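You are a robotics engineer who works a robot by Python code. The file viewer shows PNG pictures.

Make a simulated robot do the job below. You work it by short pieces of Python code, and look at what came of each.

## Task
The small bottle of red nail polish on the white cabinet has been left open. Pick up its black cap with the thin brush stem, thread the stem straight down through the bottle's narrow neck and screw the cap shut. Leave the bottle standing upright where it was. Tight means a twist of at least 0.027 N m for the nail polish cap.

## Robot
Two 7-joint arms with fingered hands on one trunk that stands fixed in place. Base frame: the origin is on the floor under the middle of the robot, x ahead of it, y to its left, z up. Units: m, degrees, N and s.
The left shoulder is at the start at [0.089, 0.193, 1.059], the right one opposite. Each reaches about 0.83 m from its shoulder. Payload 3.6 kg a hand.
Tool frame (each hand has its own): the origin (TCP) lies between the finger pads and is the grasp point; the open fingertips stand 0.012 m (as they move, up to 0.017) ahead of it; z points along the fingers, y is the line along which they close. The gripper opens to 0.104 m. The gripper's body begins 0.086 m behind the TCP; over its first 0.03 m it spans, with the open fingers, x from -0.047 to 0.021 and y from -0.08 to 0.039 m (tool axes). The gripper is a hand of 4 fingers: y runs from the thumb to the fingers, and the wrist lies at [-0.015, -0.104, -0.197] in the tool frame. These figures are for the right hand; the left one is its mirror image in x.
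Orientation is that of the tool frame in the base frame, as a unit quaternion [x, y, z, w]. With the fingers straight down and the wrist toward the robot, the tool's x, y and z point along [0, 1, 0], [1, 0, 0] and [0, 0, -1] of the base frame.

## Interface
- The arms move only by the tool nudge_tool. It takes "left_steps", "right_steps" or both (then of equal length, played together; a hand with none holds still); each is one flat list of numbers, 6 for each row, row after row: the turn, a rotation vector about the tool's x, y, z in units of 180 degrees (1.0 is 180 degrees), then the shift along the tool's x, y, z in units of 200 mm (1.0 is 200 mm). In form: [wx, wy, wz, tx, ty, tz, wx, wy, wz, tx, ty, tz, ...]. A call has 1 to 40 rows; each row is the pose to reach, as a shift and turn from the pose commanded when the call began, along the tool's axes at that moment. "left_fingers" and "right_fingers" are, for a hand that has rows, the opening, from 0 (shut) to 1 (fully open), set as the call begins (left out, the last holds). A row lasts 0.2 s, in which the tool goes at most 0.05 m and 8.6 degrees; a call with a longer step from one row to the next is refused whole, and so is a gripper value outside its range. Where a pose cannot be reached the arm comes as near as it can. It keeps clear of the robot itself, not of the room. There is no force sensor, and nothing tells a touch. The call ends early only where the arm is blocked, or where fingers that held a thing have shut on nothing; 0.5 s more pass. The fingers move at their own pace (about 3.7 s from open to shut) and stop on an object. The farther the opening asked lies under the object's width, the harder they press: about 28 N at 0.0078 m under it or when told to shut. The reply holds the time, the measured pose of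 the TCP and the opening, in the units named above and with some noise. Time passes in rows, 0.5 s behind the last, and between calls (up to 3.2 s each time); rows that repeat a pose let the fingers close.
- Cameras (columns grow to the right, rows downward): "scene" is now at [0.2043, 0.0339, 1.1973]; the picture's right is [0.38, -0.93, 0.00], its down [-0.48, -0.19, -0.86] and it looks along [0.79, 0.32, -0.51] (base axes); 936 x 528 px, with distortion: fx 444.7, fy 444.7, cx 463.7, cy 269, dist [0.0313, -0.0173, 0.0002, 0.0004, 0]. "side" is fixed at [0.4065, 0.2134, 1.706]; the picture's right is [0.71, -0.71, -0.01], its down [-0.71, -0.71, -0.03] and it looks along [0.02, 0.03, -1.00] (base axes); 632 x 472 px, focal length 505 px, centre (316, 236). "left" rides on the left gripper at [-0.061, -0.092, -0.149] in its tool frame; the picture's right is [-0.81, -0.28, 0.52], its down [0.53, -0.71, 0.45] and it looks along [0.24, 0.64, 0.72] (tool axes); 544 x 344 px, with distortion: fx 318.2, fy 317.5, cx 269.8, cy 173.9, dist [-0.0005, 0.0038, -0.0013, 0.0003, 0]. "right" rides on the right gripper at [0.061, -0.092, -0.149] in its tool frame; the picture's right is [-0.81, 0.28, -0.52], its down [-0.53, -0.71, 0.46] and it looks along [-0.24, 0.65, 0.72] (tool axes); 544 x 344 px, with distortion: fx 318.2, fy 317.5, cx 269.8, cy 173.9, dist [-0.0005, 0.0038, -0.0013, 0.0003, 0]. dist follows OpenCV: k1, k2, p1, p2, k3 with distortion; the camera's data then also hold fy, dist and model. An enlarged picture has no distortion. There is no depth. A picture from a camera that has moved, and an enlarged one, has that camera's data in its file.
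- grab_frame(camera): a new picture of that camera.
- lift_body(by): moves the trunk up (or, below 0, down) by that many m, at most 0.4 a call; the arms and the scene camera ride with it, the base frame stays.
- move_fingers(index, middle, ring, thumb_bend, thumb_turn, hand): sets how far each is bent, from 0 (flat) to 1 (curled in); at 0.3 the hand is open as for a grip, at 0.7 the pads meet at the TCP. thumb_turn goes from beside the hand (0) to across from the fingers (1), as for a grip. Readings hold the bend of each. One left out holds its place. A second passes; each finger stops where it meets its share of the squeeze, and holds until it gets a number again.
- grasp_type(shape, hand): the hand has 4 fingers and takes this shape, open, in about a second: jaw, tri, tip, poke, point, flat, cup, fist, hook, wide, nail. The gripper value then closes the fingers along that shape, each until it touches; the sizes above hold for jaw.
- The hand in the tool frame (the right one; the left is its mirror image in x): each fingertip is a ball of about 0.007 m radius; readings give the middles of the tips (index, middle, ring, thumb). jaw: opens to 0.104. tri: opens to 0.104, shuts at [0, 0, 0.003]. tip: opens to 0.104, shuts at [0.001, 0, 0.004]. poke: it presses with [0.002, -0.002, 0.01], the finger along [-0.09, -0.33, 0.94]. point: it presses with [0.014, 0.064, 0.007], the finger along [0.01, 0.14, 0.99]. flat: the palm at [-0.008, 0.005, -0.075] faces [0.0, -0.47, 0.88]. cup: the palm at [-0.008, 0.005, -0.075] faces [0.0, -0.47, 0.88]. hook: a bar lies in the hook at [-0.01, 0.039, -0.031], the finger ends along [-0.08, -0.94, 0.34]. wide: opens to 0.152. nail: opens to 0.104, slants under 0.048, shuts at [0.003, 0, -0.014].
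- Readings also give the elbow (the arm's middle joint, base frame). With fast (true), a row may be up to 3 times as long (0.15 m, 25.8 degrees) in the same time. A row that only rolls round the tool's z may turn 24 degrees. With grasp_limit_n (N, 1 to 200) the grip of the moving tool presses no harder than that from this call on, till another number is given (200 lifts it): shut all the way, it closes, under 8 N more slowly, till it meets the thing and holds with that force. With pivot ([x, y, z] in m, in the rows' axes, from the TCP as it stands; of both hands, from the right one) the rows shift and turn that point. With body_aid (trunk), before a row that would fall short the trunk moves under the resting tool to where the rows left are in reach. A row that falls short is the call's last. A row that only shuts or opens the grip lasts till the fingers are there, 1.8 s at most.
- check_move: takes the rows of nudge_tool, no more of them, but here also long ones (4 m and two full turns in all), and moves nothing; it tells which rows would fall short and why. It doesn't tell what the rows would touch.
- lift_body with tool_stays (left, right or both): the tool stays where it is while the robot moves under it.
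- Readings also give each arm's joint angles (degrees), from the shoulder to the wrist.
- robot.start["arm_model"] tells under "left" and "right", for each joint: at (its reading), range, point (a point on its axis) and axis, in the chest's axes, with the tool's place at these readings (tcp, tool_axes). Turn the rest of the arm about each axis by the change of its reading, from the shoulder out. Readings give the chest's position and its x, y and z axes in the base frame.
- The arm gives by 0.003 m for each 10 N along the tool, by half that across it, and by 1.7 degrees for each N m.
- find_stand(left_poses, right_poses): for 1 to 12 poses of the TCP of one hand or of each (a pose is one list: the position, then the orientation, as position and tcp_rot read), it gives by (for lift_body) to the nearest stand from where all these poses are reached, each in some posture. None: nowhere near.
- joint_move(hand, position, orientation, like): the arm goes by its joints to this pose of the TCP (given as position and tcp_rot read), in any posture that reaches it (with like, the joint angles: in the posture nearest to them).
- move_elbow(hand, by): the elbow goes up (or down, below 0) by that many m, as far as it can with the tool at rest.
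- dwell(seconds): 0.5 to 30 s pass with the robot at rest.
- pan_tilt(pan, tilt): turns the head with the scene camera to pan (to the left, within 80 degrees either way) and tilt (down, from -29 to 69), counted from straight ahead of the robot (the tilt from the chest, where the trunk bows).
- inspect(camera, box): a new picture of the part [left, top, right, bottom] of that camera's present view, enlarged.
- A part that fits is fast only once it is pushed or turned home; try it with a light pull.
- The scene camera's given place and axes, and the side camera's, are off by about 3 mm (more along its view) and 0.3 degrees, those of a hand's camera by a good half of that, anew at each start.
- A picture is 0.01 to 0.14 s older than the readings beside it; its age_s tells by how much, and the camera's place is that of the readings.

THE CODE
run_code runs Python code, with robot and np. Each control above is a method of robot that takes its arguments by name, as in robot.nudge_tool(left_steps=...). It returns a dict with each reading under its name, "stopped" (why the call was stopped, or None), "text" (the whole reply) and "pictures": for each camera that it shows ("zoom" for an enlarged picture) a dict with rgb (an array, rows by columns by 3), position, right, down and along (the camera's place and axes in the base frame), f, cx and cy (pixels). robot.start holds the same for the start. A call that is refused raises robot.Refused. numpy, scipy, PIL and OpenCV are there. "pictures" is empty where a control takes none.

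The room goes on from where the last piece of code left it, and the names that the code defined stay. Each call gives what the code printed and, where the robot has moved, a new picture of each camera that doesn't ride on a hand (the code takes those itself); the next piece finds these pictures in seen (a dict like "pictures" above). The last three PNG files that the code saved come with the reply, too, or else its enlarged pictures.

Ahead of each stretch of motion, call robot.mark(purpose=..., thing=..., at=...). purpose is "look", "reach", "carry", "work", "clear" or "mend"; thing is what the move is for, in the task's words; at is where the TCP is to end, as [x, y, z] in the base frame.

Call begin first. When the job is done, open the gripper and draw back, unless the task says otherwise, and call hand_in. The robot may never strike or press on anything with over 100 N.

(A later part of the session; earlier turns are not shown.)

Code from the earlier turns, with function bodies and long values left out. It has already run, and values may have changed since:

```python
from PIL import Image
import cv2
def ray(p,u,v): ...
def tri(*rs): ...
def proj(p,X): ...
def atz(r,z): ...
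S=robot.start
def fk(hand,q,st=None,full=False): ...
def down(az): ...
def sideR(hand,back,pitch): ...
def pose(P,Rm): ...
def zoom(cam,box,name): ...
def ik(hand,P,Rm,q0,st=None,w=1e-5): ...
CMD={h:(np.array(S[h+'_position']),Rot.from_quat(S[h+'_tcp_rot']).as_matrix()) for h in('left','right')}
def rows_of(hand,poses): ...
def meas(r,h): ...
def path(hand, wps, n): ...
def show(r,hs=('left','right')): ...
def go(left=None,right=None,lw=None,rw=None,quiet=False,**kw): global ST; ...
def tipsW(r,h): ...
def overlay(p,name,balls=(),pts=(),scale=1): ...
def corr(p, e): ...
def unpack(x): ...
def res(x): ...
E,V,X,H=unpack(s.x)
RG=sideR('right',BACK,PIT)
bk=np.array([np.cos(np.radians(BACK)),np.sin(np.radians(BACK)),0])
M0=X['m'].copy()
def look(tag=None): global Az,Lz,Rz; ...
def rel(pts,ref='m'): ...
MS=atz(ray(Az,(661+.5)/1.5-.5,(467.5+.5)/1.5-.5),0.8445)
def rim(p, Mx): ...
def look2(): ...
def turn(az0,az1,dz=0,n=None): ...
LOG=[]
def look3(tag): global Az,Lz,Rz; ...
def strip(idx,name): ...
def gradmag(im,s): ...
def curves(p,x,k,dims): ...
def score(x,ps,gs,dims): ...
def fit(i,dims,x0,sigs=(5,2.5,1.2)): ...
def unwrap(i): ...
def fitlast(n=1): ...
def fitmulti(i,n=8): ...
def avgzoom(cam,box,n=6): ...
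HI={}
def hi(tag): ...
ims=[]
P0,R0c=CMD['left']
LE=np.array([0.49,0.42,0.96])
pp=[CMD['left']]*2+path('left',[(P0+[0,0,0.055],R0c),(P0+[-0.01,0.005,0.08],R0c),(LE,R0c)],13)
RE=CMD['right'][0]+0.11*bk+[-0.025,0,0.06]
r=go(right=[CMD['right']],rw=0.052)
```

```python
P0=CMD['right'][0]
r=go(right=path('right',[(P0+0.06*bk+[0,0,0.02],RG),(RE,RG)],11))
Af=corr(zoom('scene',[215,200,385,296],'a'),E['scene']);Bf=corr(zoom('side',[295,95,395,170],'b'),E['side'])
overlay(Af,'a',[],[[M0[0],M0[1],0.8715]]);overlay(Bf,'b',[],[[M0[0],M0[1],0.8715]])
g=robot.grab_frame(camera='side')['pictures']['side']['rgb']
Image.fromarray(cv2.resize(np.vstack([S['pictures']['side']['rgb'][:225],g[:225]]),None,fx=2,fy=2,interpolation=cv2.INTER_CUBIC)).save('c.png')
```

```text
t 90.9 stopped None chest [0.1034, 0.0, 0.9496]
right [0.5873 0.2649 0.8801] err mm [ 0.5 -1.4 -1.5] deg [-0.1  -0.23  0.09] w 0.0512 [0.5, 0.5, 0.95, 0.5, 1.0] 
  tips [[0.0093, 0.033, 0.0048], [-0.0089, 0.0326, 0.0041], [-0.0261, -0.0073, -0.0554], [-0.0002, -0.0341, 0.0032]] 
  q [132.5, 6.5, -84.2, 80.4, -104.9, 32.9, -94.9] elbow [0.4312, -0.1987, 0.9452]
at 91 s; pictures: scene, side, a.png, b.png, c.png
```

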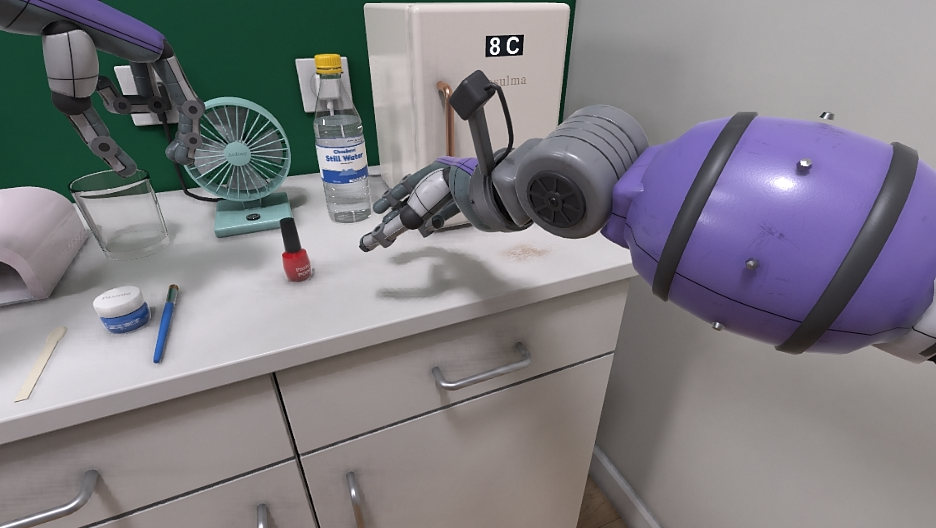

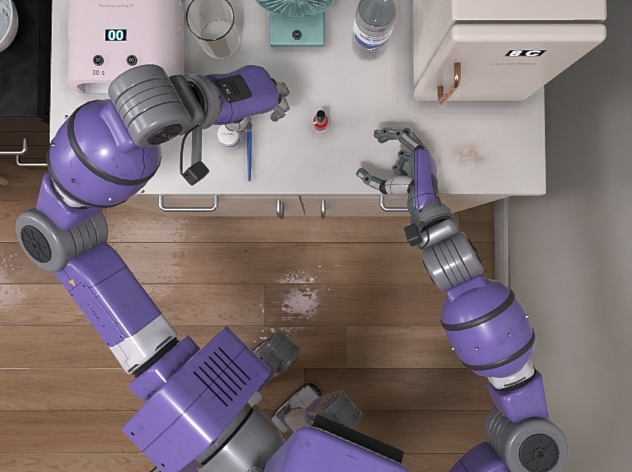

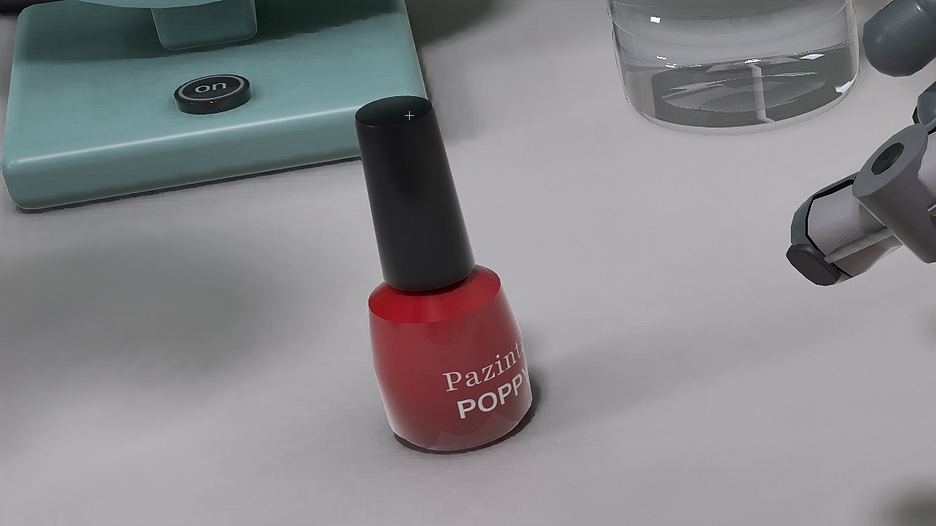

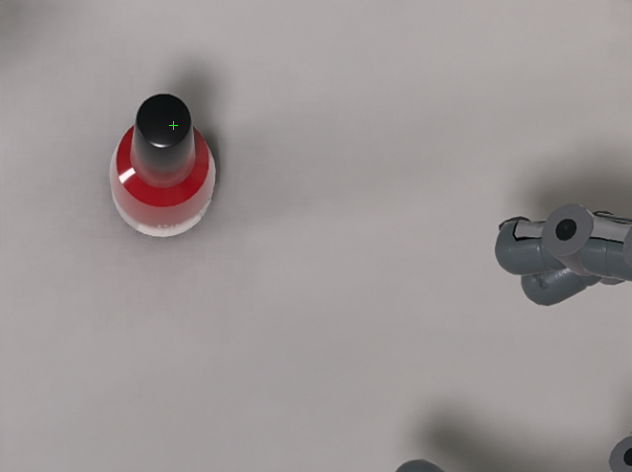

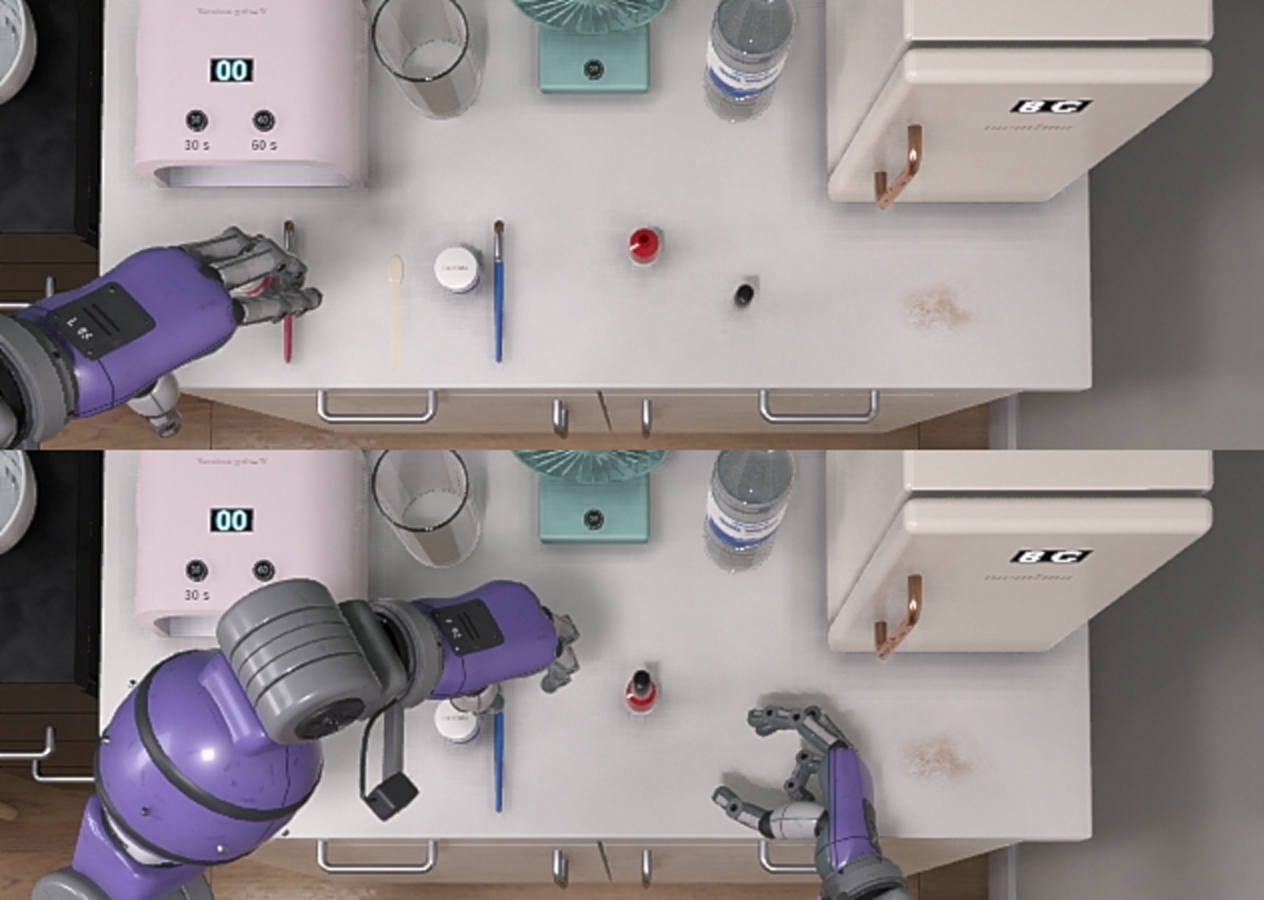

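Request:
hand_in()

```text
Handed in.
```

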